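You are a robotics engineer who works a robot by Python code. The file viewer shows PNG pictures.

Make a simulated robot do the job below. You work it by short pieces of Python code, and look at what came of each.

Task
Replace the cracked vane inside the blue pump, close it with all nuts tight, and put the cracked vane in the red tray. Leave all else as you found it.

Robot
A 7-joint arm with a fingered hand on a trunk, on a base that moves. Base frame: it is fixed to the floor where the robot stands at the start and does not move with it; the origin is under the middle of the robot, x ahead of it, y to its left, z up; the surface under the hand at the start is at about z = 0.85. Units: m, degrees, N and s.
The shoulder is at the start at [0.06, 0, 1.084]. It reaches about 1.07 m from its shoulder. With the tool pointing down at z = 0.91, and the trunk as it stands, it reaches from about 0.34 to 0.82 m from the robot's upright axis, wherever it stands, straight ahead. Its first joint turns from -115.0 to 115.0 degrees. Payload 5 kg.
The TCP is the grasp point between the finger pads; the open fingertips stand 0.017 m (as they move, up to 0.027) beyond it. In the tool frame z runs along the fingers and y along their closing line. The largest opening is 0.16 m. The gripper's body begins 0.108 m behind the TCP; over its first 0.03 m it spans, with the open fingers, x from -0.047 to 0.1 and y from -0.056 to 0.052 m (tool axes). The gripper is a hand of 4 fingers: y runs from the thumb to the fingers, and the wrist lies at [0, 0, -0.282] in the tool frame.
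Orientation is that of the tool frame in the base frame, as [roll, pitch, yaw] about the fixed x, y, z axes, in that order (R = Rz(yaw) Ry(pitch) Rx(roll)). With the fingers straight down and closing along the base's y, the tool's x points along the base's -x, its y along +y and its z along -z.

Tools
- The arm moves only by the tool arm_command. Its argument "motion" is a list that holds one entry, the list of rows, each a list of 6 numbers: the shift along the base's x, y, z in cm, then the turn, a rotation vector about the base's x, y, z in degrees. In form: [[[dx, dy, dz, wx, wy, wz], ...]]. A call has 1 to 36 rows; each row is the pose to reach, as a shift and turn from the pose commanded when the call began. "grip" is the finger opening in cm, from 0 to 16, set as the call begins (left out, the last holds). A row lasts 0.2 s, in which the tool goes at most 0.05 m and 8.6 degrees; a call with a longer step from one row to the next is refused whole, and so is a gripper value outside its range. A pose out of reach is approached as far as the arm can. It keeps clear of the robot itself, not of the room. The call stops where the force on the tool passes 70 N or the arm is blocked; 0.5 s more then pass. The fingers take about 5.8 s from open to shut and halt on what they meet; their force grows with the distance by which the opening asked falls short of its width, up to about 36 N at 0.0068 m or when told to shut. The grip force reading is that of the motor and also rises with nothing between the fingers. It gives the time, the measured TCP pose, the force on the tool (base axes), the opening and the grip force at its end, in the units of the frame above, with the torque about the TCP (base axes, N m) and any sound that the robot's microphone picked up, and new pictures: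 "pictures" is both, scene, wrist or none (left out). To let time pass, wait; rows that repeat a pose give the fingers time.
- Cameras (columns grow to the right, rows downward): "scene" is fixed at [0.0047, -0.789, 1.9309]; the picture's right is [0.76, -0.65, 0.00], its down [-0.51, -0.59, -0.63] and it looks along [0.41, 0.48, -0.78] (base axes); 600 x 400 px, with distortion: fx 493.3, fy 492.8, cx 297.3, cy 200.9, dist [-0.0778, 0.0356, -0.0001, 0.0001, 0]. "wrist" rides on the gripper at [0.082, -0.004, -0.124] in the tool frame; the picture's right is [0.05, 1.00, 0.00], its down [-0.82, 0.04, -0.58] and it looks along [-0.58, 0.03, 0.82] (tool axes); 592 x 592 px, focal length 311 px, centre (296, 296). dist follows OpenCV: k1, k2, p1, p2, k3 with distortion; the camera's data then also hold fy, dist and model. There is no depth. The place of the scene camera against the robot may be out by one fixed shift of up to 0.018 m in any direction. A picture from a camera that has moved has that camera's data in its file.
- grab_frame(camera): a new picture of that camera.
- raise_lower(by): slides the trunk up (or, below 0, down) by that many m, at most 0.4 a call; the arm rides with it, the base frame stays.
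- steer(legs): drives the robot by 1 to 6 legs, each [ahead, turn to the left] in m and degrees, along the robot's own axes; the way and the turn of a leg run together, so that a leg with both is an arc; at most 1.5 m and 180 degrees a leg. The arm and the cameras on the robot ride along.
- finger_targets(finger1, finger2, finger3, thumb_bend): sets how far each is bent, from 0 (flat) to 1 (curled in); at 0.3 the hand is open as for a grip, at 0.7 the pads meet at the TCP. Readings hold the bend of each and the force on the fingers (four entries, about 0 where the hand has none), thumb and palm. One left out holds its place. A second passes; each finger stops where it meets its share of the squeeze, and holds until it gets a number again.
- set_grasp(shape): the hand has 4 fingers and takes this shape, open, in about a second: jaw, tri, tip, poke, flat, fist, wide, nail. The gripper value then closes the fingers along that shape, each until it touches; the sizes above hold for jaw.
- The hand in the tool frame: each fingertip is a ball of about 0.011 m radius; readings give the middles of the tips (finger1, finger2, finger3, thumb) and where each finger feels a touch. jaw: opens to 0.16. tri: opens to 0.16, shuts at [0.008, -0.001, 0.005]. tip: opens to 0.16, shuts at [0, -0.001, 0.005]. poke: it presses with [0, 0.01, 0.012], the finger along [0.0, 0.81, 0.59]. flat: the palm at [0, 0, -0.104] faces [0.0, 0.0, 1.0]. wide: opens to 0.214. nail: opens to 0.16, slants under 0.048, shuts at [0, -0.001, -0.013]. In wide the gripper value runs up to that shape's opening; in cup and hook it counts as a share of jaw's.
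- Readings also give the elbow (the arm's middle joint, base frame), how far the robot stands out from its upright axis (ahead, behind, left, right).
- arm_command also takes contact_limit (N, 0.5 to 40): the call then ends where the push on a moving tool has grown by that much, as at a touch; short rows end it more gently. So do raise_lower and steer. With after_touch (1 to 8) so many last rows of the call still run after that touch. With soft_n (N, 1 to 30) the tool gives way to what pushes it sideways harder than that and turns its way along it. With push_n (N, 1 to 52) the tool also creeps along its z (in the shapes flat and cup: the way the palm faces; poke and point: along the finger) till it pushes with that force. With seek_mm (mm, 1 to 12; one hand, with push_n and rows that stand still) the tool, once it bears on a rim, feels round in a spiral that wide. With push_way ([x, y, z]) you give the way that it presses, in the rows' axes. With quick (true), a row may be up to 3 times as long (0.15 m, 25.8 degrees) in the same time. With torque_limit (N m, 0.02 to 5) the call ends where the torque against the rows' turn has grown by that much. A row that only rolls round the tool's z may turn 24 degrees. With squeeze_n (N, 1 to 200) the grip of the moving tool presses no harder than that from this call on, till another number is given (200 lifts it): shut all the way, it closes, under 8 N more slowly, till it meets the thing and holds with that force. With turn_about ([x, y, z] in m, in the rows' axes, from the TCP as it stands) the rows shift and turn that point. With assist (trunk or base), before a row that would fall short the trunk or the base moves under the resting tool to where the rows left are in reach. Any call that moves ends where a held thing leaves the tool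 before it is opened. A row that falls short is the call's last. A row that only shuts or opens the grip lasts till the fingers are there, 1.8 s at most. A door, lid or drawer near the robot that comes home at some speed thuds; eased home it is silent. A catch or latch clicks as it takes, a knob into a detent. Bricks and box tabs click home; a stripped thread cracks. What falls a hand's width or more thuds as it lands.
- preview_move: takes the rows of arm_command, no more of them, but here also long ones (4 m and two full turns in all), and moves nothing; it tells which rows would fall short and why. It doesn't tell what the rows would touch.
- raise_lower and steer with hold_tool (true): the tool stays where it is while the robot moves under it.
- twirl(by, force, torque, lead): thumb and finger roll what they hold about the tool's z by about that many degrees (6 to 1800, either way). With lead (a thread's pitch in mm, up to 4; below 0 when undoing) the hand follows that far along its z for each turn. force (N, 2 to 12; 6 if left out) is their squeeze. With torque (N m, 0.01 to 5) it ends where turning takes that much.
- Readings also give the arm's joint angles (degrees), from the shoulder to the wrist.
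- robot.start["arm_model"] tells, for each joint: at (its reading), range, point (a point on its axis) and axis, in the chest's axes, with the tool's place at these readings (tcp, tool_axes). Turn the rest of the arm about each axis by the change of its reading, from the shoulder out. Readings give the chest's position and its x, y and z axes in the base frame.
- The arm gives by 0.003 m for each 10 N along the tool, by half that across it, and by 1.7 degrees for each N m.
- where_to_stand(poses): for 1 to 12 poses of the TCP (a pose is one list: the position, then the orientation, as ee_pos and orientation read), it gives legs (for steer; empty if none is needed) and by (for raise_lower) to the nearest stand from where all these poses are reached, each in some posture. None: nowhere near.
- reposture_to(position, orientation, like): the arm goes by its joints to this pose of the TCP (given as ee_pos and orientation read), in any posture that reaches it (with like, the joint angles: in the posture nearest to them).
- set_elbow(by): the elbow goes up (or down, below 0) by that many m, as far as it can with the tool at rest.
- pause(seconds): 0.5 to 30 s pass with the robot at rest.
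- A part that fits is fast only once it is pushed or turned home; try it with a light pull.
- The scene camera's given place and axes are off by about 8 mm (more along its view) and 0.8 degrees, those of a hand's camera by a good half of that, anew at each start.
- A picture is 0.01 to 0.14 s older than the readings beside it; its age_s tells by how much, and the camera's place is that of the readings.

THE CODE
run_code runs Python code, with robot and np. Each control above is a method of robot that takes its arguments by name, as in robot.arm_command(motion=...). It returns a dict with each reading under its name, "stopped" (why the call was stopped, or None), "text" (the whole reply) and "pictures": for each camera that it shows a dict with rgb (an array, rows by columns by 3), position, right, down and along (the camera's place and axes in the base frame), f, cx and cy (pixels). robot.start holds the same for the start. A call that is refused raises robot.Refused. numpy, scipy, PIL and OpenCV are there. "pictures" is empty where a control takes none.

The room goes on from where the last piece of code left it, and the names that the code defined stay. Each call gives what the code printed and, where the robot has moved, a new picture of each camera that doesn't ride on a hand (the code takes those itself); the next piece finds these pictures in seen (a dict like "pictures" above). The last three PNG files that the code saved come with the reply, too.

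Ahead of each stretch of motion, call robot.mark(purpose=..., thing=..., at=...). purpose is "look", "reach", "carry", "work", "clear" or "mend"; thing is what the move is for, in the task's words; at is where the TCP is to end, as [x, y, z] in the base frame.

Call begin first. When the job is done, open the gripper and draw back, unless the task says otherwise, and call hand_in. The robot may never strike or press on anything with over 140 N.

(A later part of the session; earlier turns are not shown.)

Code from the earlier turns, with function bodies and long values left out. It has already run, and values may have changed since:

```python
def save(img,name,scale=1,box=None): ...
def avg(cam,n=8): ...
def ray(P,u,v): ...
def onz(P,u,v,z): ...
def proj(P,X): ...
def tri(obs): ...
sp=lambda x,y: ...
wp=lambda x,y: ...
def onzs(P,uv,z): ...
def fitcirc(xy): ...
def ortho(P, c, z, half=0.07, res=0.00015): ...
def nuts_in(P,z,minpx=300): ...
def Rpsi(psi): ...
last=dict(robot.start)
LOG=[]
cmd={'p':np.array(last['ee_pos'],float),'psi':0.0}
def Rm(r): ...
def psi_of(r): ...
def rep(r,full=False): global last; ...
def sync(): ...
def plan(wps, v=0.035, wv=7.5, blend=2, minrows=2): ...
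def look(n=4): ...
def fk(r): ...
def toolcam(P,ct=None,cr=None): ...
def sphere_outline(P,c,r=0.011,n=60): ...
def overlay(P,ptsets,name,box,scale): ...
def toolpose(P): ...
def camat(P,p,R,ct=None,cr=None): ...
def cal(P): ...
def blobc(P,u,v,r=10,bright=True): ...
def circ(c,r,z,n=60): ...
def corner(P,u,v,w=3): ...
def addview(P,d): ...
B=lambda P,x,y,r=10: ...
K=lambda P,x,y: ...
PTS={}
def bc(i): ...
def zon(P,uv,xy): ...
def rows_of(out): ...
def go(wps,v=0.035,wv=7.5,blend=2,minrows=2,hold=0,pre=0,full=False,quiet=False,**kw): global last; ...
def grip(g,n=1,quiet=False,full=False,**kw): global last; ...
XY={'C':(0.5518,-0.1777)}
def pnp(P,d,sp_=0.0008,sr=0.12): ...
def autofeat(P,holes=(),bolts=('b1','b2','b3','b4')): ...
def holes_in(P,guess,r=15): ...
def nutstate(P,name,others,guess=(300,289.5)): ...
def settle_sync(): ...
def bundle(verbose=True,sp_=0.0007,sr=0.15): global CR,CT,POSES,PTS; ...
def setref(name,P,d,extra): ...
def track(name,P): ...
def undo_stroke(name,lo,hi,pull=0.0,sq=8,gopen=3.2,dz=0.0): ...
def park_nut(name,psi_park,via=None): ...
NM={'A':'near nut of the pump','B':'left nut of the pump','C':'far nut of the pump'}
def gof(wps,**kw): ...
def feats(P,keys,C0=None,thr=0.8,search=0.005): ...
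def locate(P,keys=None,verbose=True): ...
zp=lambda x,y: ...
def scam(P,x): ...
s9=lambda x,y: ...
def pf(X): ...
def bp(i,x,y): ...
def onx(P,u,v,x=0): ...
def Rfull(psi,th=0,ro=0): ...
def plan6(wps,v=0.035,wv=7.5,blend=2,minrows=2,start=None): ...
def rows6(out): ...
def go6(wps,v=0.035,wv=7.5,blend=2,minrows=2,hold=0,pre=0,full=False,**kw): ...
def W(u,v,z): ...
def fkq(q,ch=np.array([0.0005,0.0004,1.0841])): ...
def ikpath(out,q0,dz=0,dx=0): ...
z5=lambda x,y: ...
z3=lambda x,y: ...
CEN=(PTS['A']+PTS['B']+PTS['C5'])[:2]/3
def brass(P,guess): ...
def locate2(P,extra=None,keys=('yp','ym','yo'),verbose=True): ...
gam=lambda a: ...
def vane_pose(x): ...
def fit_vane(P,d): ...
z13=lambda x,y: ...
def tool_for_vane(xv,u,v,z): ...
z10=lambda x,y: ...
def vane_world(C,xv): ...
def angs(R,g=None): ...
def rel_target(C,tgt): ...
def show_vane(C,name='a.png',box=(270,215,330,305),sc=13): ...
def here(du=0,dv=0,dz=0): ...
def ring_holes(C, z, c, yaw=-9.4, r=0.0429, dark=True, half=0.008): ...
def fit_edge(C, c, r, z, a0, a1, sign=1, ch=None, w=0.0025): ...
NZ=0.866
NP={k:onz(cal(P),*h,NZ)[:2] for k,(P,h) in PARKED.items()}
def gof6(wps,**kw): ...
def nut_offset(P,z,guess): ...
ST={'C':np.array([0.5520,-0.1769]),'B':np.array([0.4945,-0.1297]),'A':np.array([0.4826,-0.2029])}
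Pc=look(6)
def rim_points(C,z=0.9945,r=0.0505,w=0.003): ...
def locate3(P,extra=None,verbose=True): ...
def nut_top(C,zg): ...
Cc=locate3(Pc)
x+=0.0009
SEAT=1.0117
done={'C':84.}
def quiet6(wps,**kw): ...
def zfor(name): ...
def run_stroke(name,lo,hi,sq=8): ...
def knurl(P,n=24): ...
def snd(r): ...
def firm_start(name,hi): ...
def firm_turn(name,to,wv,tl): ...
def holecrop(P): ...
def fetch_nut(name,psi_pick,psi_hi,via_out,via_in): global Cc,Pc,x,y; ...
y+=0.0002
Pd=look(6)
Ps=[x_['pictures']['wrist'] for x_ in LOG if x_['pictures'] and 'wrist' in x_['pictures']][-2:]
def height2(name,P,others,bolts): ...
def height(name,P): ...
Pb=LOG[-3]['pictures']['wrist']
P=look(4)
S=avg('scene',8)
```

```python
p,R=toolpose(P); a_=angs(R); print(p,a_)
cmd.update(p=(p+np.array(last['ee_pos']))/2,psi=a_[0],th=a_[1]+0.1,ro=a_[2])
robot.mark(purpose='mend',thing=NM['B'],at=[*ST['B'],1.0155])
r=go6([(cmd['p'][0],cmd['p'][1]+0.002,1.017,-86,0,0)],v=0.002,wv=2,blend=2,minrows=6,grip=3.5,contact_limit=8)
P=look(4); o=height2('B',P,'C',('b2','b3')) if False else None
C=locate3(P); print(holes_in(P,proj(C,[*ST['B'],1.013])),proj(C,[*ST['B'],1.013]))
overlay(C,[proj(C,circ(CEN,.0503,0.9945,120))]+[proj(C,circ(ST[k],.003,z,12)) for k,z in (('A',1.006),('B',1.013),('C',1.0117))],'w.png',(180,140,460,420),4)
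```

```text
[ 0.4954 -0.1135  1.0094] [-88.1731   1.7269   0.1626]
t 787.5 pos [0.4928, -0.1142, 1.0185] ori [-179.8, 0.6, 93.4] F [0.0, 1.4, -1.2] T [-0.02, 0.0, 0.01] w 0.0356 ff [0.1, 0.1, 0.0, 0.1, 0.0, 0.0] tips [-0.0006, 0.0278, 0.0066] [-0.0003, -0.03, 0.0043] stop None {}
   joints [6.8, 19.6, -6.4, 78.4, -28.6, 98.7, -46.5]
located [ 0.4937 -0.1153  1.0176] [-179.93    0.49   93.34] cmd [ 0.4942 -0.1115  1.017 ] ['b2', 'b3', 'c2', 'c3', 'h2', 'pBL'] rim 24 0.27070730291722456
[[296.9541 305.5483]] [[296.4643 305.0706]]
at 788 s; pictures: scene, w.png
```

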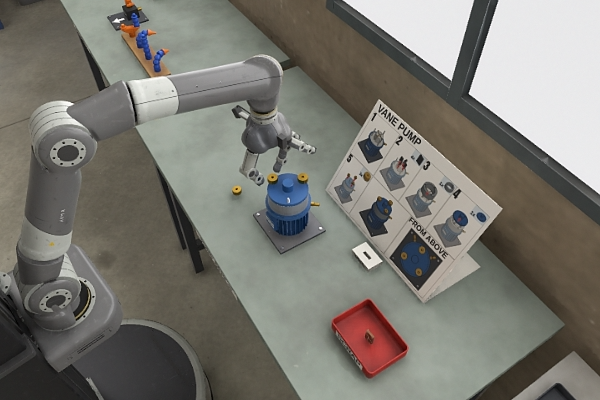

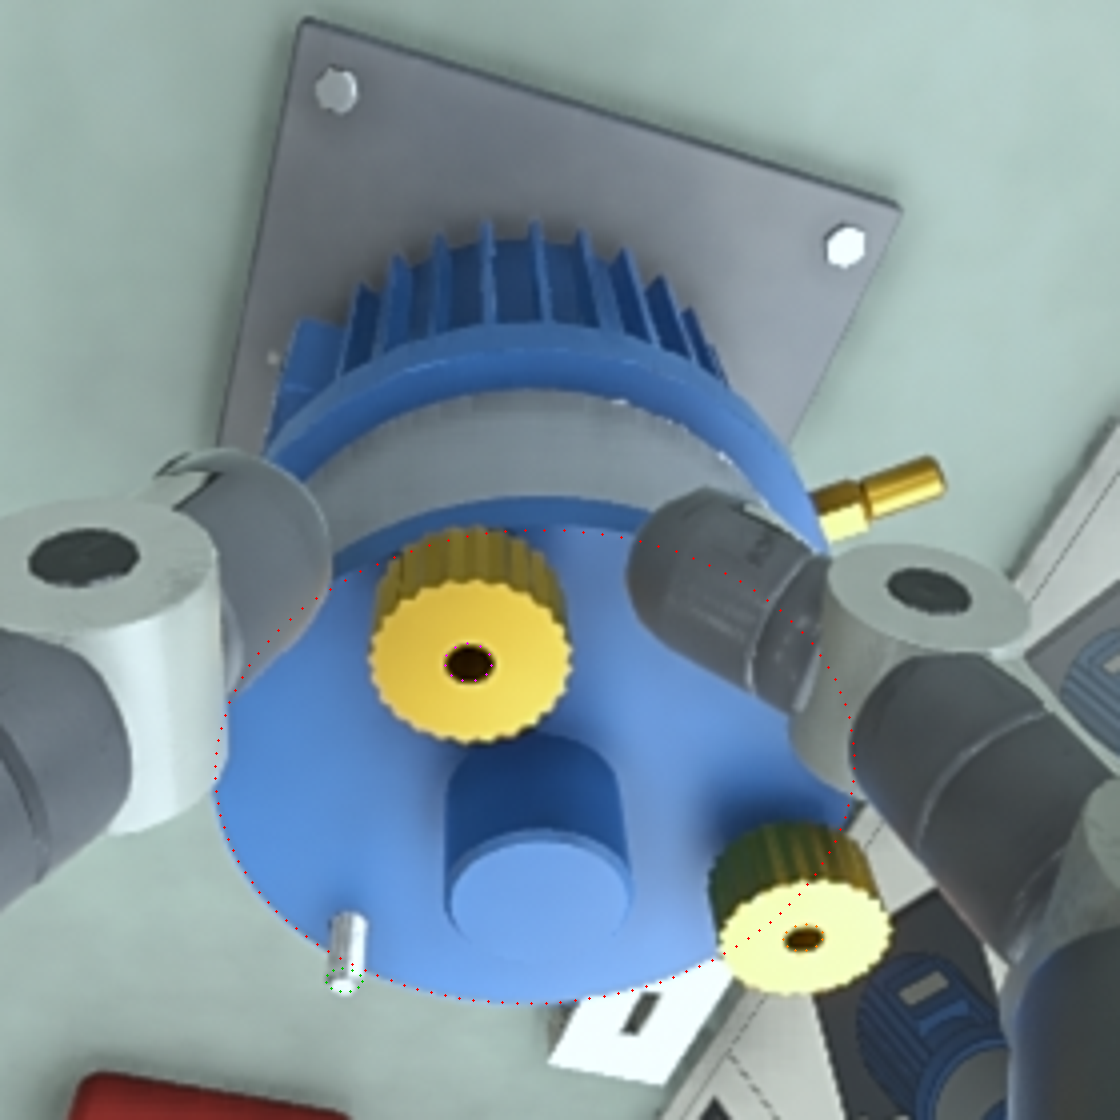

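```python
cmd.update(p=np.array([0.4936,-0.1150,1.0178]),psi=-86.65,th=-0.4,ro=0.0); done['B']=990.
XY['B']=(0.4945,-0.1299)
r=go6([(*XY['B'],1.0175,-80),(*XY['B'],1.016,-50),(*XY['B'],1.0150,-24)],v=0.005,wv=7.5,blend=2,contact_limit=6)
def zfor(name): return max(SEAT+0.004-done[name]/360e3+0.0008,1.0148)
P=look(4); up,h,C=height('B',P); print(up,h,C['tp'],toolpose(P)[0],fk(last)[0],knurl(P)); locate3(P)
save(P['rgb'],'a.png',4,(130,170,400,410))
```

```text
t 790.4 pos [0.4941, -0.1288, 1.0157] ori [180.0, 0.4, 156.1] F [0.0, -0.1, 0.3] T [0.02, -0.01, 0.01] w 0.0356 ff [0.0, 0.0, 0.1, 0.0, 0.0, 0.0] tips [-0.0006, 0.0278, 0.0066] [-0.0003, -0.03, 0.0043] stop None {}
   joints [15.1, 19.9, 2.4, 78.2, -30.8, 97.9, -108.4]
1.164027198298223 [298.2683 283.2458] [ 0.4944 -0.1303  1.0157] [ 0.4954 -0.1295  1.015 ] [ 0.4945 -0.1291  1.017 ] (24, 1.9)
located [ 0.495  -0.1303  1.0153] [179.87   0.28 155.6 ] cmd [ 0.4945 -0.1299  1.015 ] ['b2', 'b3', 'c1'] rim 22 0.2306728159454444
at 790 s; pictures: scene, a.png
```

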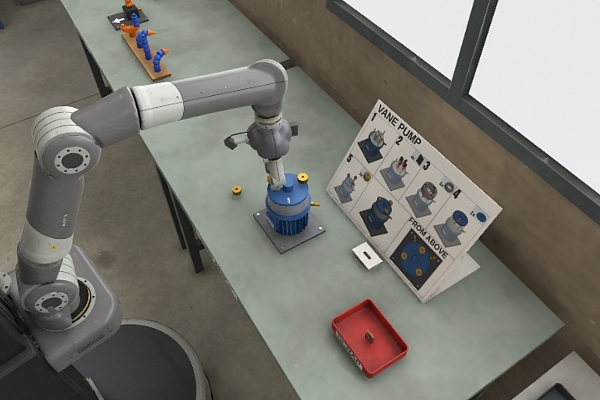

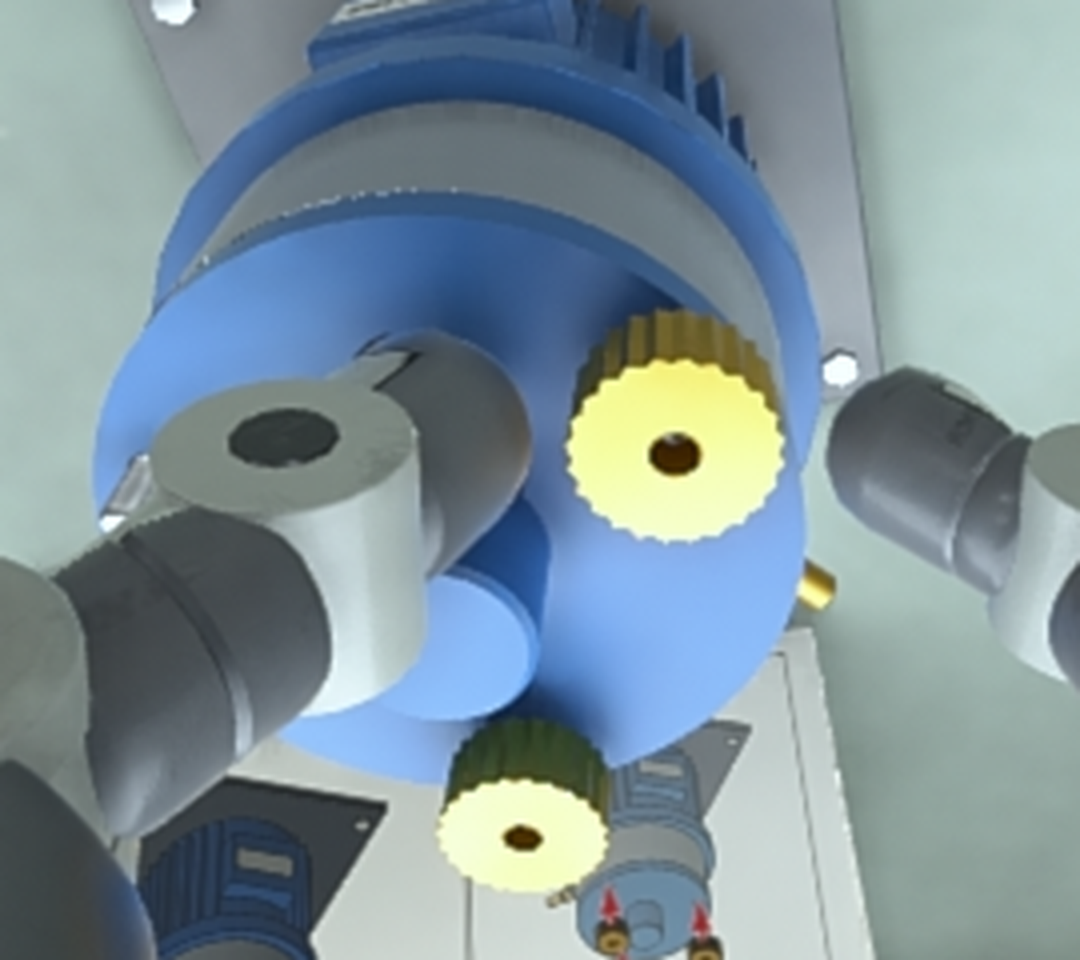

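```python
ZMIN=1.0143
def zfor(name): return max(SEAT+0.004-done[name]/360e3+0.0005,ZMIN)
PH={'A':[],'B':[]}
def back(name,hi):
    z=zfor(name); mid=(cmd['psi']+hi)/2
    b=quiet6([(*XY[name],z,hi)],wv=22,blend=1,pre=2,grip=3.2,pictures='wrist',torque_limit=0.25)
    assert not b['stopped'] and np.linalg.norm(b['wrist_force'])<5 and max(b['finger forces'])<3,b['text']
    P=b['pictures']['wrist']; up,h,C=height(name,P); ph=(toolpose(P)[1].as_euler('xyz',degrees=True)[2]-knurl(P)[1])%15; PH[name].append((done[name],ph,up))
    print(name,'done %.0f up %.2f exp %.2f'%(done[name],up,4-done[name]/360),'phase %.1f'%ph,'hole',h.round(1),'tool',C['tp'],'free',max(b['finger forces']),end=' | '); return up-(4-done[name]/360)
def run_stroke(name,lo,hi,sq=8,ret=True):
    e=back(name,hi) if ret else 0
    g=grip(1.6,squeeze_n=sq,quiet=True); assert g['gripper_width']>0.018 and np.linalg.norm(g['wrist_force'])<8,g['text']
    done[name]+=hi-lo; r=quiet6([(*XY[name],zfor(name),lo)],wv=22,blend=1,torque_limit=0.2); done[name]-=cmd['psi']-lo
    print('t',r['t'],'F',r['wrist_force'],'Tz',r['wrist_torque'][2],r['finger forces'][:5],snd(r)); return r,e
robot.mark(purpose='work',thing=NM['B'],at=[*ST['B'],1.0143])
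r,e=run_stroke('B',-114,-24,ret=False)
while done['B']+90<=1440 and not r['stopped']:
    r,e=run_stroke('B',-114,-24)
    if abs(e)>1.0: break
```

```text
t 793.2 F [-1.1, -0.8, -0.1] Tz 0.01 [0.0, 6.7, 0.0, 0.0, 7.0] []
B done 1080 up 0.64 exp 1.00 phase 5.1 hole [299.3 284.7] tool [ 0.4935 -0.1298  1.0154] free 0.1 | t 798.9 F [1.4, -0.8, 0.1] Tz 0.01 [0.0, 7.5, 0.1, 0.0, 6.2] []
B done 1170 up 0.38 exp 0.75 phase 6.2 hole [299.6 285. ] tool [ 0.4936 -0.1298  1.0147] free 0.1 | t 804.9 F [0.1, -0.1, -0.5] Tz 0.03 [0.0, 6.2, 0.0, 0.1, 6.7] []
B done 1260 up -0.12 exp 0.50 phase 6.9 hole [297.7 284.2] tool [ 0.4937 -0.1289  1.0152] free 0.1 | t 811.6 F [-1.6, 0.7, -0.7] Tz 0.03 [0.1, 5.1, 0.1, 0.0, 6.6] []
B done 1350 up -0.17 exp 0.25 phase 7.7 hole [298. 285.] tool [ 0.4937 -0.1292  1.0144] free 0.1 | t 817.7 F [-1.0, 0.8, 0.2] Tz 0.05 [0.1, 7.1, 0.0, 0.0, 7.3] []
at 818 s; pictures: scene
```

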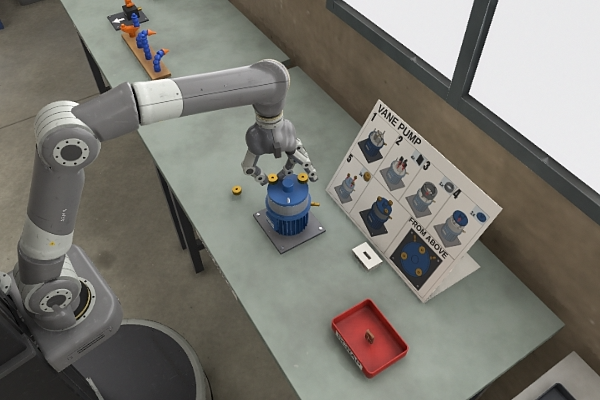

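```python
def firm_start(name,hi):
    back(name,hi); g=grip(1.2,squeeze_n=22,pictures='wrist',quiet=True); print('grip',g['finger forces'],g['gripper_width'],g['wrist_force'],knurl(g['pictures']['wrist']))
    assert g['gripper_width']>0.017 and np.linalg.norm(g['wrist_force'])<9
def firm_turn(name,to,wv,tl):
    p0=cmd['psi']; r=quiet6([(*XY[name],ZMIN,to)],wv=wv,blend=1,torque_limit=tl,pictures='wrist'); done[name]+=p0-cmd['psi']
    print('psi cmd %.1f read %.1f'%(cmd['psi'],psi_of(r)),'done %.0f'%done[name],'T',r['wrist_torque'],'F',r['wrist_force'],r['finger forces'][:5],'knurl',knurl(r['pictures']['wrist']),snd(r)); return r
firm_start('B',-24); r=firm_turn('B',-114,6,0.17)
if not r['stopped']:
    firm_start('B',-24)
    for i in range(6):
        r=firm_turn('B',cmd['psi']-15,4,0.25)
        if r['stopped'] or r['wrist_torque'][2]>0.19: break
```

```text
B done 1440 up 0.31 exp 0.00 phase 9.4 hole [297.3 283. ] tool [ 0.4946 -0.1292  1.0154] free 0.1 | grip [0.0, 19.7, 0.0, 0.0, 20.5, 0.0] 0.0196 [-0.4, -0.7, -0.5] (24, -3.61)
STOP stopped in row 13: the torque grew by the amount asked; the commanded pose is now the measured one [180.0, 0.1, 85.5] [0.01, -0.09, 0.12]
psi cmd -94.3 read -94.5 done 1510 T [0.01, -0.09, 0.12] F [-1.9, -0.1, -0.4] [0.0, 20.9, 0.0, 0.0, 21.8] knurl (24, -6.08) []
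at 825 s; pictures: scene
```

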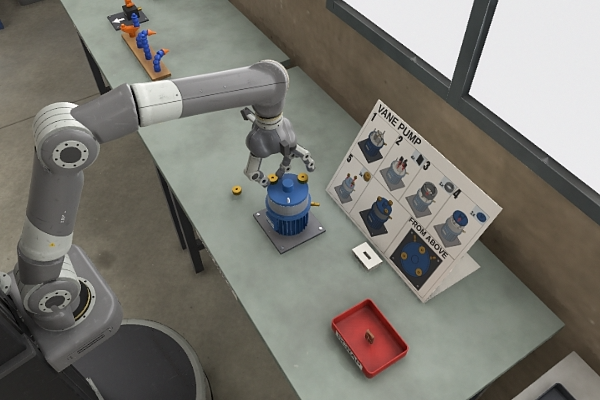

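```python
for i in range(3):
    r=firm_turn('B',cmd['psi']-6.5,3.5,0.2)
    if r['stopped'] or r['wrist_torque'][2]>0.26: break
print([robot.pause(seconds=0.5)['wrist_torque'][2] for i in range(2)])
```

```text
psi cmd -100.8 read -100.3 done 1517 T [0.04, -0.06, 0.25] F [0.3, -0.7, 0.2] [0.0, 22.5, 0.1, 0.0, 22.8] knurl (24, 6.52) []
psi cmd -107.3 read -107.1 done 1523 T [0.02, -0.04, 0.33] F [-1.4, 0.5, 0.1] [0.0, 23.5, 0.0, 0.1, 23.4] knurl (24, 4.57) []
[0.32, 0.3]
at 828 s; pictures: scene
```

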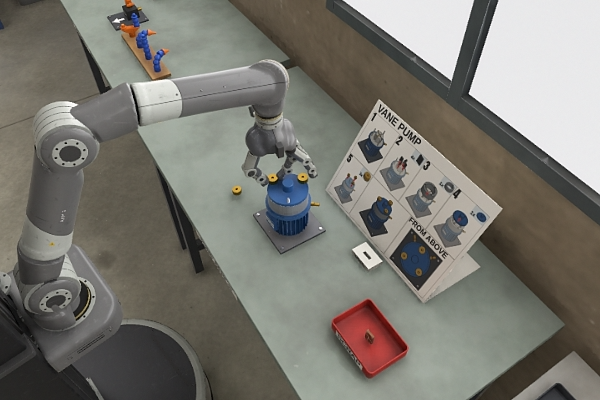

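```python
def phase(P): return (toolpose(P)[1].as_euler('xyz',degrees=True)[2]-knurl(P)[1])%15
P=look(4); print('before',phase(P),knurl(P))
r=firm_turn('B',-115,3.5,0.2)
P=look(4); print('held',phase(P),knurl(P),r.get('touch'))
robot.mark(purpose='clear',thing=NM['B'],at=[*ST['B'],1.05])
g=grip(3.4); P=look(4); print('released',phase(P),knurl(P),snd(g))
save(P['rgb'],'a.png',4,(180,170,450,410))
```

```text
before 8.51436327428533 (24, 4.68)
psi cmd -115.0 read -114.8 done 1531 T [0.01, -0.06, 0.29] F [0.6, 1.6, -0.2] [0.1, 23.0, 0.1, 0.0, 21.7] knurl (24, -0.86) []
held 6.009859069404854 (24, -0.85) [None, [-0.0002, 0.0134, 0.0059], None, [-0.0017, -0.0129, 0.0034]]
t 830.8 pos [0.4938, -0.1304, 1.0145] ori [179.8, 0.0, 64.9] F [0.4, 0.5, -0.6] T [0.03, 0.04, -0.03] w 0.0326 ff [0.1, 0.0, 0.0, 0.0, 0.0, 0.1] tips [0.0003, 0.0276, 0.0058] [0.0002, -0.03, 0.0048] stop None {}
released 7.318118874816506 (24, -2.45) []
at 831 s; pictures: scene, a.png
```

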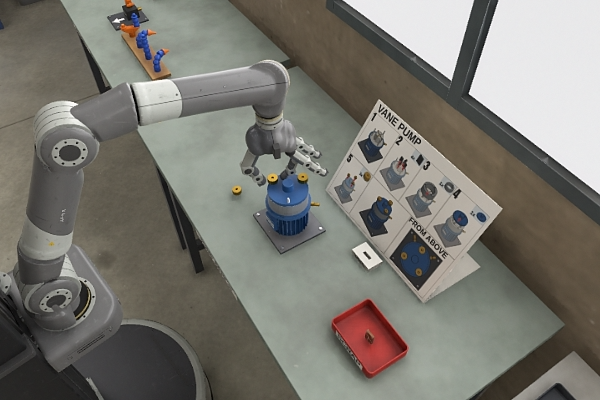

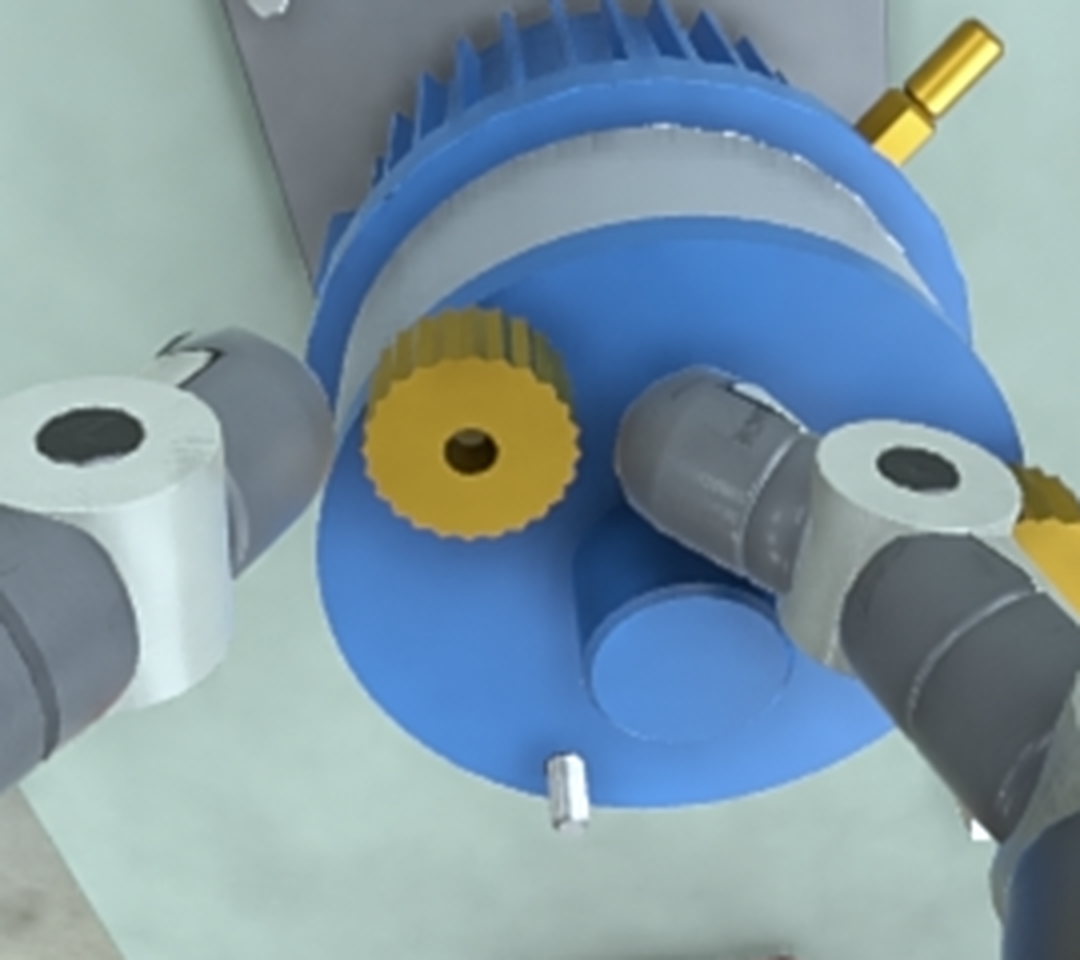

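```python
S=avg('scene',6); save(S['rgb'],'s.png',2)
P=look(4); save(P['rgb'],'w.png',1.5)
print(last['joint angles'])
```

```text
[6.0, 20.4, -10.1, 77.9, -26.6, 98.4, -20.7]
at 831 s; pictures: s.png, w.png
```

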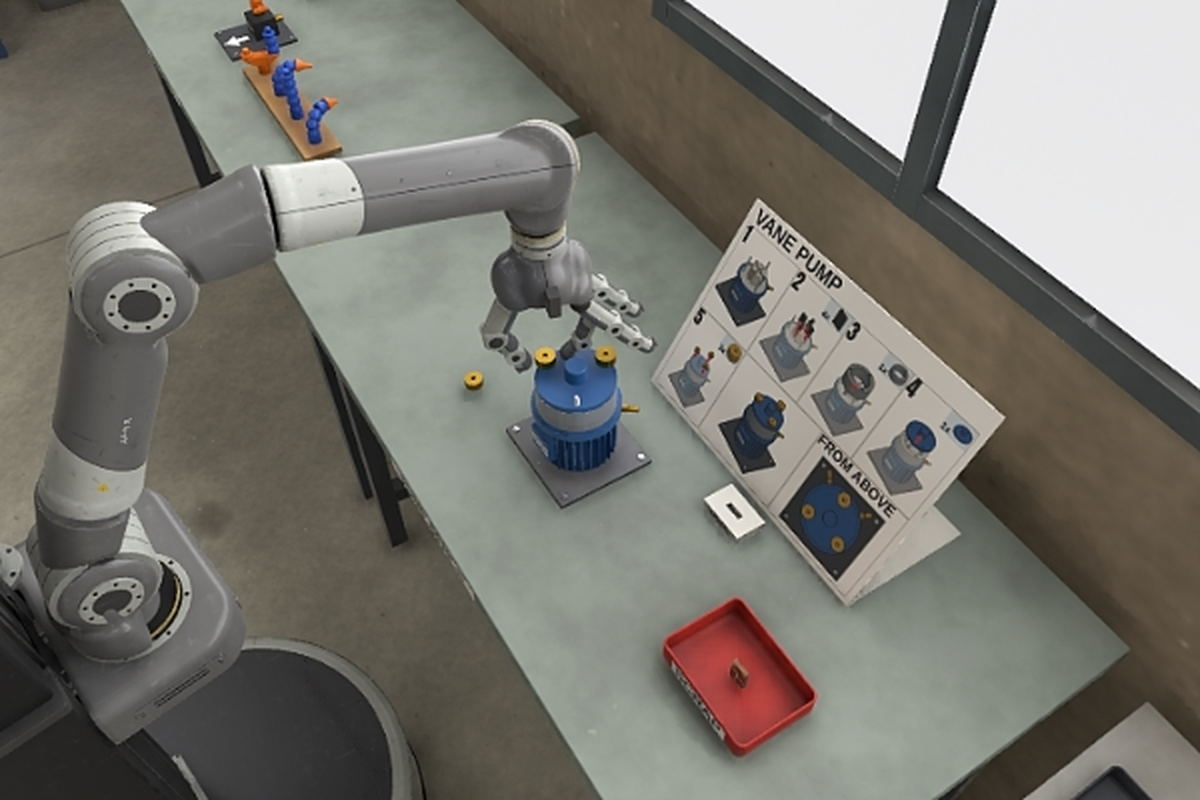

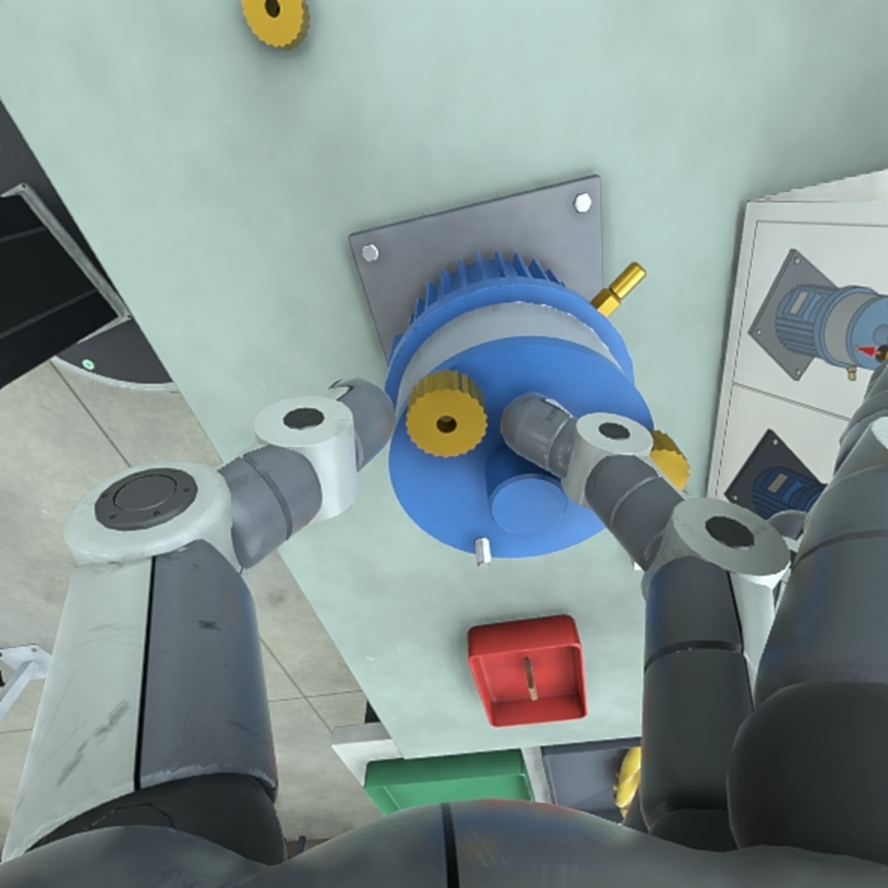

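```python
C=locate3(P)
print('poster corner',onz(C,745/1.5,203/1.5,0.85), 'nut',onz(C,274/1.5,9/1.5,NZ),NZ)
print('stud A top',onz(C,484/1.5,560/1.5,1.006))
out=plan6([(*cmd['p'][:2],1.055,cmd['psi']),(0.478,-0.05,1.055,-100),(*NP['A'],0.98,-84),(*NP['A'],0.868,-84)],v=0.028,blend=3)
print(robot.preview_move(motion=[rows6(out)])['text'])
# earlier joints when parking nut A
for r in LOG:
    if np.linalg.norm(np.array(r['ee_pos'][:2])-NP['A'])<0.01 and r['ee_pos'][2]<0.9: print(r['t'],r['ee_pos'],r['orientation'],r['joint angles'],r['gripper_width'])
```

```text
located [ 0.4952 -0.1313  1.014 ] [179.95  -0.12  64.75] cmd [ 0.4945 -0.1299  1.0143] ['b2', 'b3', 'c2', 'c3', 'pBL'] rim 25 0.12384792858884802
poster corner [ 0.6634 -0.1528  0.85  ] nut [0.4701 0.007  0.866 ] 0.866
stud A top [ 0.4837 -0.2015  1.006 ]
every row is in reach
fingertips at the last pose, as now bent (base frame): [[0.589, 0.053, 0.882], [0.496, 0.013, 0.862], [0.592, -0.007, 0.878], [0.44, 0.007, 0.863]]
413.0 [0.471, 0.0115, 0.8768] [-179.8, 0.1, 140.1] [2.3, 15.4, 4.3, 127.2, -13.4, 43.7, -58.0] 0.0217
415.4 [0.4696, 0.0114, 0.8685] [-179.9, 0.2, 140.1] [2.3, 16.3, 4.3, 127.5, -13.2, 42.2, -57.5] 0.0218
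416.9 [0.4695, 0.0114, 0.8684] [-179.9, 0.2, 140.1] [2.4, 16.3, 4.3, 127.6, -13.1, 42.1, -57.5] 0.0352
at 831 s; pictures: scene
```

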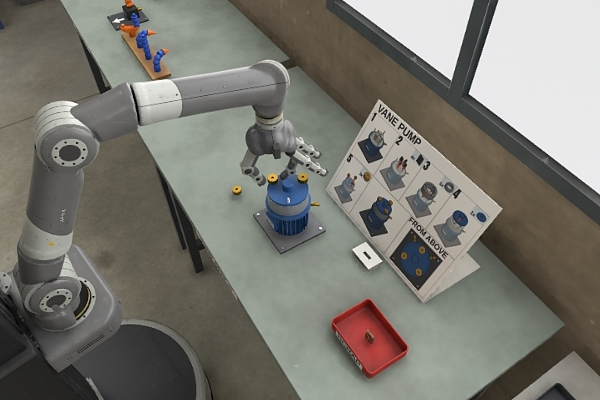

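```python
fetch_nut('A',-84,-84,(0.478,-0.05,1.055,-100),(0.474,-0.06,1.058,-84))
```

```text
t 834.4 pos [0.4702, 0.0114, 0.8935] ori [-179.9, 0.2, 95.6] F [0.3, -0.1, 0.7] T [-0.02, -0.02, 0.03] w 0.0334 ff [0.0, 0.0, 0.0, 0.0, 0.0, 0.1] tips [-0.0001, 0.0286, 0.0073] [0.0002, -0.03, 0.0048] stop None {}
   joints [-2.2, 18.2, -1.2, 98.8, -20.6, 74.4, -25.3]
tool [0.4701 0.0109 0.8926] nut [0.4708 0.0076 0.866 ] hole [298.6227 265.0787]
[ 0.0007 -0.0033]
t 836.0 pos [0.4701, 0.0077, 0.8689] ori [-179.9, 0.2, 95.6] F [0.1, -0.2, 0.6] T [-0.01, -0.02, 0.0] w 0.031 ff [0.0, 0.0, 0.0, 0.0, 0.5, 0.0] tips [0.0004, 0.0263, 0.006] [0.0003, -0.029, 0.0051] stop None {}
   joints [-1.8, 19.7, -1.2, 100.4, -19.2, 70.5, -24.4]
[0.4703 0.0081 0.8681] [[297.0798 283.8248]]
t 837.3 pos [0.4699, 0.0079, 0.8685] ori [-180.0, 0.3, 95.7] F [0.1, 0.7, -1.3] T [0.01, 0.0, 0.02] w 0.0213 ff [0.1, 9.8, 0.1, 0.1, 9.6, 0.0] tips [0.0005, 0.0209, 0.0058] [0.0, -0.0227, 0.0035] stop None {}
[None, [-0.0009, 0.0134, 0.0051], None, [0.0015, -0.0114, 0.0044]]
t 842.0 pos [0.482, -0.2015, 1.0313] ori [-180.0, 0.3, 95.7] F [0.3, 0.2, -0.1] T [-0.02, -0.03, -0.05] w 0.0213 ff [0.0, 9.7, 0.1, 0.0, 9.4, 0.1] tips [0.0005, 0.0209, 0.0058] [0.0, -0.0227, 0.0035] stop None {}
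   joints [14.9, 21.9, -8.2, 73.2, -29.2, 102.6, -60.2]
[None, [-0.001, 0.0132, 0.0055], None, [0.0021, -0.012, 0.0035]]
located [ 0.4827 -0.2032  1.0303] [-179.93   -0.02   95.72] cmd [ 0.4824 -0.2029  1.03  ] ['b1', 'b2', 'b3', 'c1', 'c3', 'h1', 'h2'] rim 30 0.31060647875168207
[300.5427 285.26  ]
-0.0005 [0.001  0.0003] [ 0.4837 -0.2027  0.0127]
-0.002 [ 0.0012 -0.0007] [ 0.4839 -0.2036  0.0128]
at 842 s; pictures: scene, a.png, w.png
```

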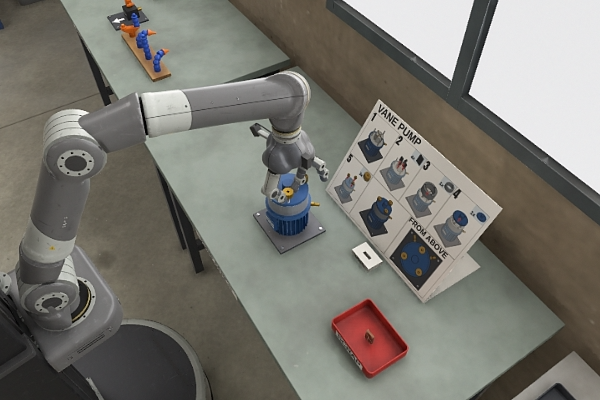

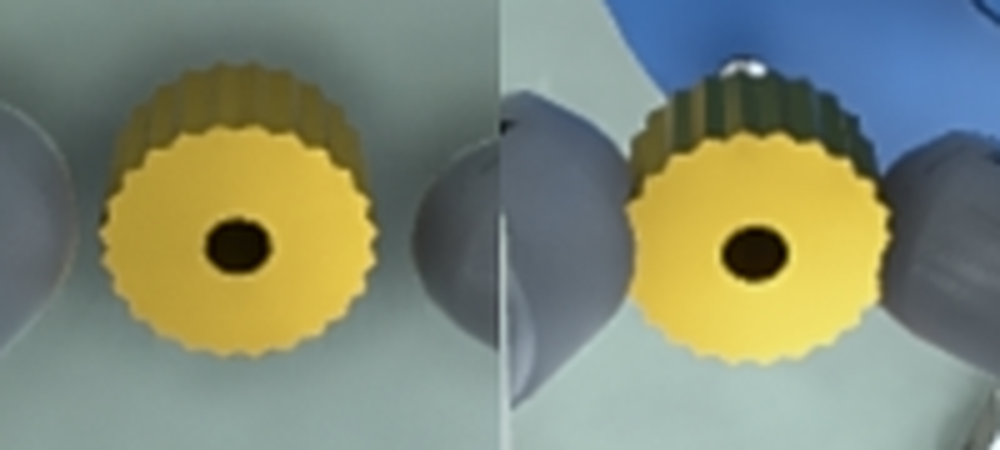

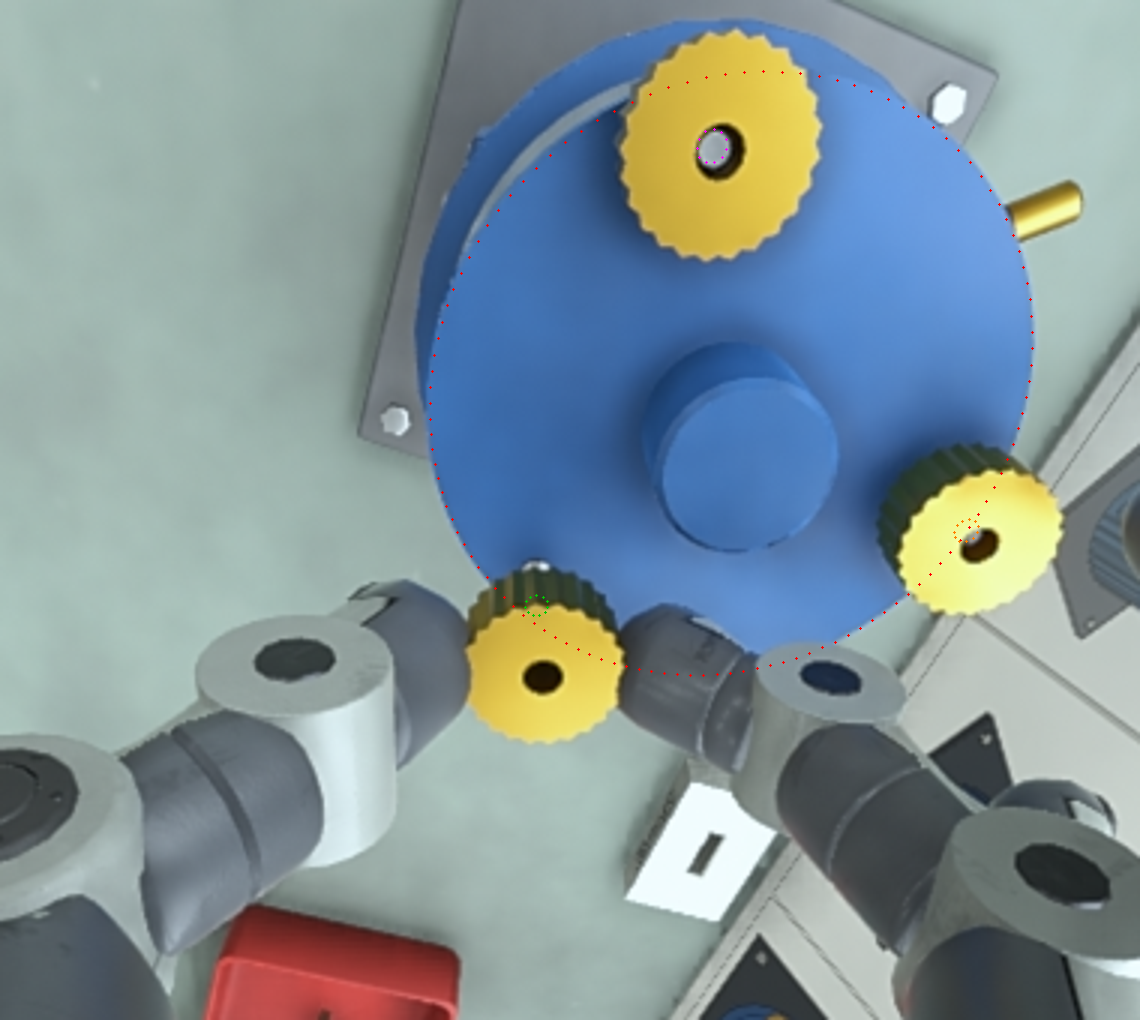

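```python
overlay(C,[proj(C,circ(ST['A'],.002,z,16)) for z in (0.9945,1.006)],'w.png',(300,345,345,390),16)
overlay(Cc,[proj(Cc,circ(ST['A'],.002,z,16)) for z in (0.9945,)],'a.png',(280,235,320,275),16)
```

```text
at 842 s; pictures: w.png, a.png
```

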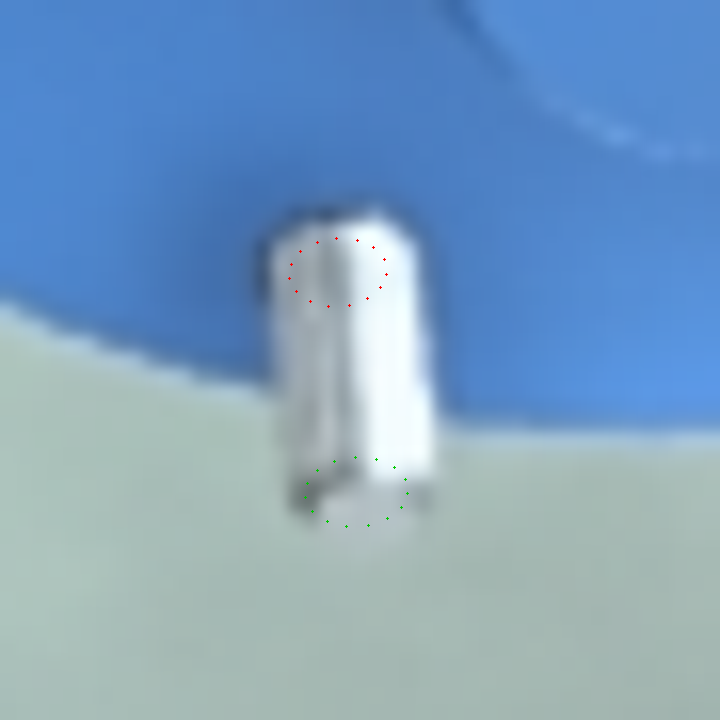

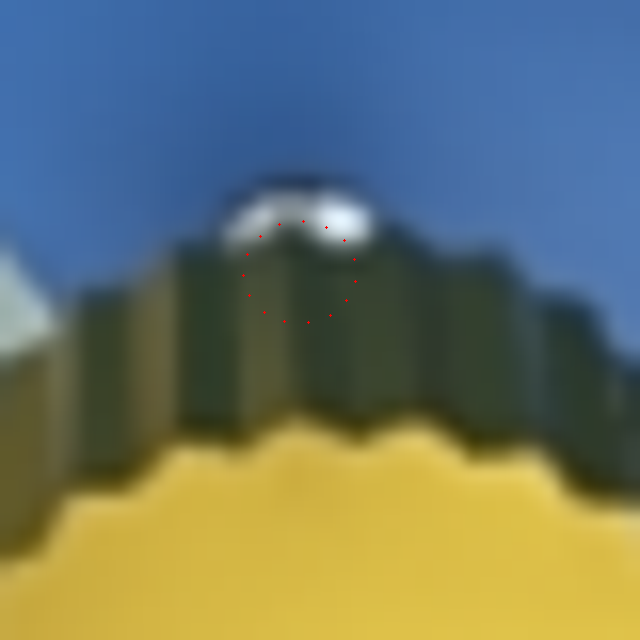

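```python
x-=0.0009; y+=0.0003
r=go6([(x,y,1.0285,-84),(x,y,1.0135,-84)],v=0.001,blend=3,contact_limit=2.0)
print(cmd)
Pd=look(6); Cd=locate3(Pd); h=holes_in(Pd,[(300,286)])[0]; print(h, zon(Cd,h,ST['A']))
save(np.hstack([P['rgb'][235:325,250:350] for P in (Pc,Pd)]),'a.png',5)
```

```text
t 846.2 pos [0.4827, -0.2037, 1.0169] ori [179.9, 0.2, 95.6] F [0.2, -2.4, -1.9] T [0.01, -0.02, 0.02] w 0.0215 ff [0.0, 9.5, 0.0, 0.1, 9.8, 0.1] tips [0.0005, 0.0209, 0.0058] [0.0, -0.0227, 0.0035] stop stopped in row 18: the force on the tool changed by as much as was asked; the commanded pose now lies on the row's line, as far along as the tool got {}
   joints [14.9, 21.7, -8.1, 75.6, -27.8, 99.6, -58.9]
{'p': array([ 0.4815, -0.2026,  1.0169]), 'psi': np.float64(-84.0), 'tilt': None, 'th': np.float64(0.0), 'ro': np.float64(0.0)}
located [ 0.4818 -0.204   1.0155] [179.92  -0.02  95.78] cmd [ 0.4815 -0.2026  1.0169] ['b1', 'b2', 'c1', 'c3', 'h1', 'h2', 'pBL'] rim 27 0.3690547403656791
[300.1934 285.8543] (np.float64(1.0161959220183345), np.float64(0.00016252466973736996))
at 846 s; pictures: scene, a.png
```

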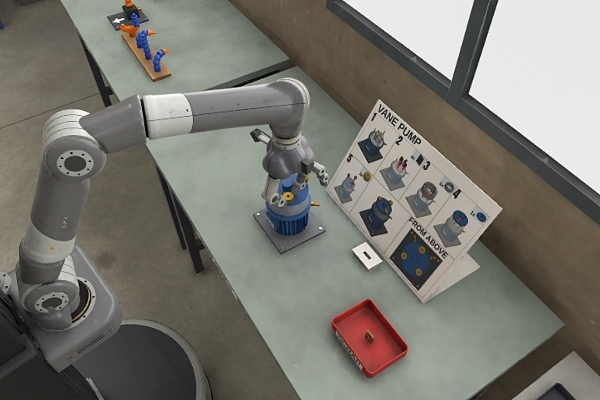

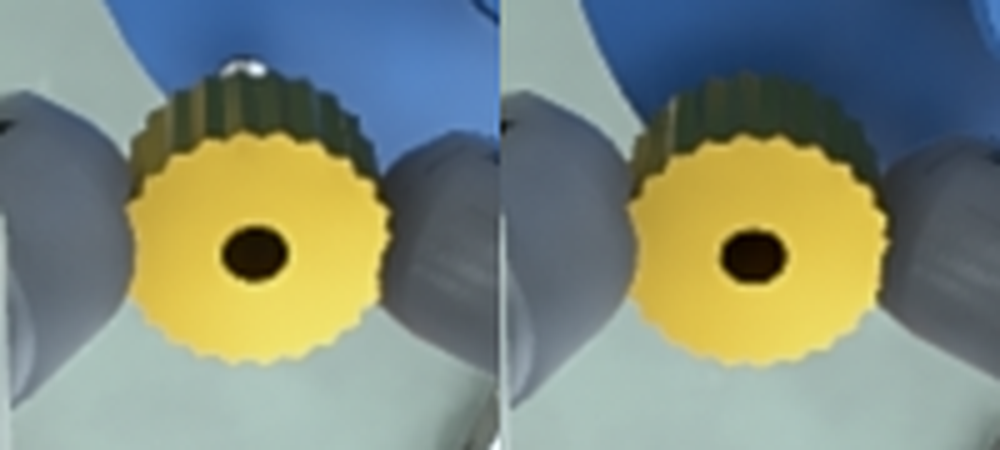

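```python
for i,r in enumerate(LOG):
    if r['stopped'] and 'changed by as much' in r['stopped'] and r['t']>550:
        for q in LOG[i-1:i+4]: print(q['t'],q['ee_pos'],q['orientation'],q['wrist_force'],q['wrist_torque'],q['gripper_width'])
        print()
```

```text
547.5 [0.5088, -0.1681, 1.0195] [179.7, 0.2, 170.3] [-0.1, 1.2, -4.4] [0.01, 0.0, -0.02] 0.0871
552.6 [0.5074, -0.169, 0.9824] [179.7, 0.2, 170.3] [-0.4, 1.0, -1.4] [0.12, -0.03, -0.03] 0.0871
554.0 [0.5075, -0.169, 0.9822] [179.7, 0.3, 170.3] [0.1, -1.9, 0.5] [-0.02, 0.0, 0.0] 0.1153
555.4 [0.5074, -0.1671, 1.0498] [179.8, 0.5, 170.3] [0.7, -0.2, 0.0] [0.03, -0.01, -0.04] 0.1161
556.3 [0.5086, -0.1684, 1.0501] [179.6, 0.3, 170.3] [0.3, -0.2, 0.1] [-0.02, 0.04, 0.01] 0.1587

569.0 [0.5087, -0.1694, 1.0423] [179.6, 0.3, 170.3] [0.3, 0.0, -2.3] [0.01, -0.03, 0.02] 0.0233
571.8 [0.5086, -0.1689, 1.0345] [179.7, 0.2, 170.3] [-0.2, -0.6, -2.2] [0.0, -0.02, 0.0] 0.0233
576.0 [0.5078, -0.1697, 1.0158] [179.6, 0.3, 170.3] [-0.2, -0.4, -0.5] [0.05, 0.01, 0.01] 0.0233
577.5 [0.5079, -0.1696, 1.0156] [179.6, 0.3, 170.3] [0.7, -0.4, -0.2] [-0.01, 0.01, 0.0] 0.0357
581.2 [0.6001, -0.0177, 0.8938] [179.7, 0.4, 175.1] [-0.1, -0.4, -0.2] [0.01, 0.02, -0.05] 0.0357

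571.8 [0.5086, -0.1689, 1.0345] [179.7, 0.2, 170.3] [-0.2, -0.6, -2.2] [0.0, -0.02, 0.0] 0.0233
576.0 [0.5078, -0.1697, 1.0158] [179.6, 0.3, 170.3] [-0.2, -0.4, -0.5] [0.05, 0.01, 0.01] 0.0233
577.5 [0.5079, -0.1696, 1.0156] [179.6, 0.3, 170.3] [0.7, -0.4, -0.2] [-0.01, 0.01, 0.0] 0.0357
581.2 [0.6001, -0.0177, 0.8938] [179.7, 0.4, 175.1] [-0.1, -0.4, -0.2] [0.01, 0.02, -0.05] 0.0357
582.9 [0.6007, -0.0192, 0.8682] [179.7, 0.4, 175.1] [0.3, 0.3, 0.6] [-0.04, 0.03, -0.02] 0.0319

588.4 [0.5502, -0.1767, 1.03] [179.8, 0.0, -153.0] [-0.7, -0.5, -1.4] [-0.01, 0.01, -0.01] 0.0232
592.5 [0.5527, -0.1764, 1.0166] [179.8, 0.0, -153.0] [1.0, 2.0, -0.5] [0.05, 0.01, 0.0] 0.0226
594.4 [0.5522, -0.1766, 1.0179] [179.7, -0.2, 123.2] [-0.5, -0.2, 0.5] [0.02, 0.01, 0.0] 0.0218
596.7 [0.5511, -0.1761, 1.0161] [179.8, 0.2, -152.5] [-0.4, 0.1, 0.7] [-0.07, 0.0, 0.0] 0.0317
598.0 [0.5513, -0.1765, 1.0156] [179.7, 0.3, -153.1] [0.1, -1.2, 0.3] [-0.01, 0.0, -0.02] 0.022

717.4 [0.4926, -0.1304, 1.0321] [179.8, 0.0, 155.9] [0.8, 0.2, -0.2] [0.03, 0.03, -0.01] 0.0214
721.8 [0.4948, -0.1302, 1.0176] [179.7, 0.0, 155.9] [1.7, -1.5, -1.4] [0.02, 0.01, 0.01] 0.0209
723.8 [0.4943, -0.1306, 1.0171] [179.6, 0.2, 66.2] [-1.1, -2.4, -1.0] [0.01, 0.01, -0.01] 0.0213
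727.1 [0.493, -0.129, 1.0145] [179.7, 0.0, 156.2] [-0.1, 0.6, -0.4] [0.0, 0.01, 0.0] 0.0305
728.4 [0.493, -0.1292, 1.0142] [179.7, 0.0, 156.2] [-0.4, -0.5, 0.2] [0.02, -0.02, -0.03] 0.0224

842.0 [0.482, -0.2015, 1.0313] [-180.0, 0.3, 95.7] [0.3, 0.2, -0.1] [-0.02, -0.03, -0.05] 0.0213
846.2 [0.4827, -0.2037, 1.0169] [179.9, 0.2, 95.6] [0.2, -2.4, -1.9] [0.01, -0.02, 0.02] 0.0215
at 846 s; pictures: none, as the robot has not moved
```

```python
robot.mark(purpose='work',thing=NM['A'],at=[*ST['A'],1.0143])
cmd['p'][2]=1.0165
XY['A']=(0.4824,-0.2024)
r=go6([(0.4823,-0.2021,1.0159,-174)],wv=14,blend=1,torque_limit=0.2)
assert not r['stopped']
done['A']=90.; PH['A']=[]
for i in range(2):
    r,e=run_stroke('A',-174,-84)
    if r['stopped']: break
Pe=look(3); save(Pe['rgb'],'w.png',3,(150,150,450,400))
```

```text
t 848.3 pos [0.4816, -0.2025, 1.0166] ori [-179.8, 0.2, 5.8] F [-3.3, -2.0, -2.1] T [-0.03, -0.04, 0.02] w 0.0215 ff [0.0, 9.9, 0.0, 0.1, 8.8, 0.0] tips [0.0005, 0.0209, 0.0058] [0.0, -0.0227, 0.0035] stop None {}
   joints [4.6, 23.1, -23.0, 75.3, -22.2, 100.6, 26.3]
A done 90 up 4.65 exp 3.75 phase 14.2 hole [296.6 288.9] tool [ 0.4829 -0.2021  1.0156] free 0.1 | t 853.9 F [0.3, -0.8, 1.1] Tz 0.04 [0.0, 7.5, 0.0, 0.1, 6.5] []
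A done 180 up 4.01 exp 3.50 phase 14.5 hole [297.2 288.1] tool [ 0.4827 -0.2019  1.0159] free 0.0 | t 859.5 F [1.9, -2.6, -0.3] Tz 0.02 [0.1, 8.2, 0.0, 0.1, 5.9] []
at 860 s; pictures: scene, w.png
```

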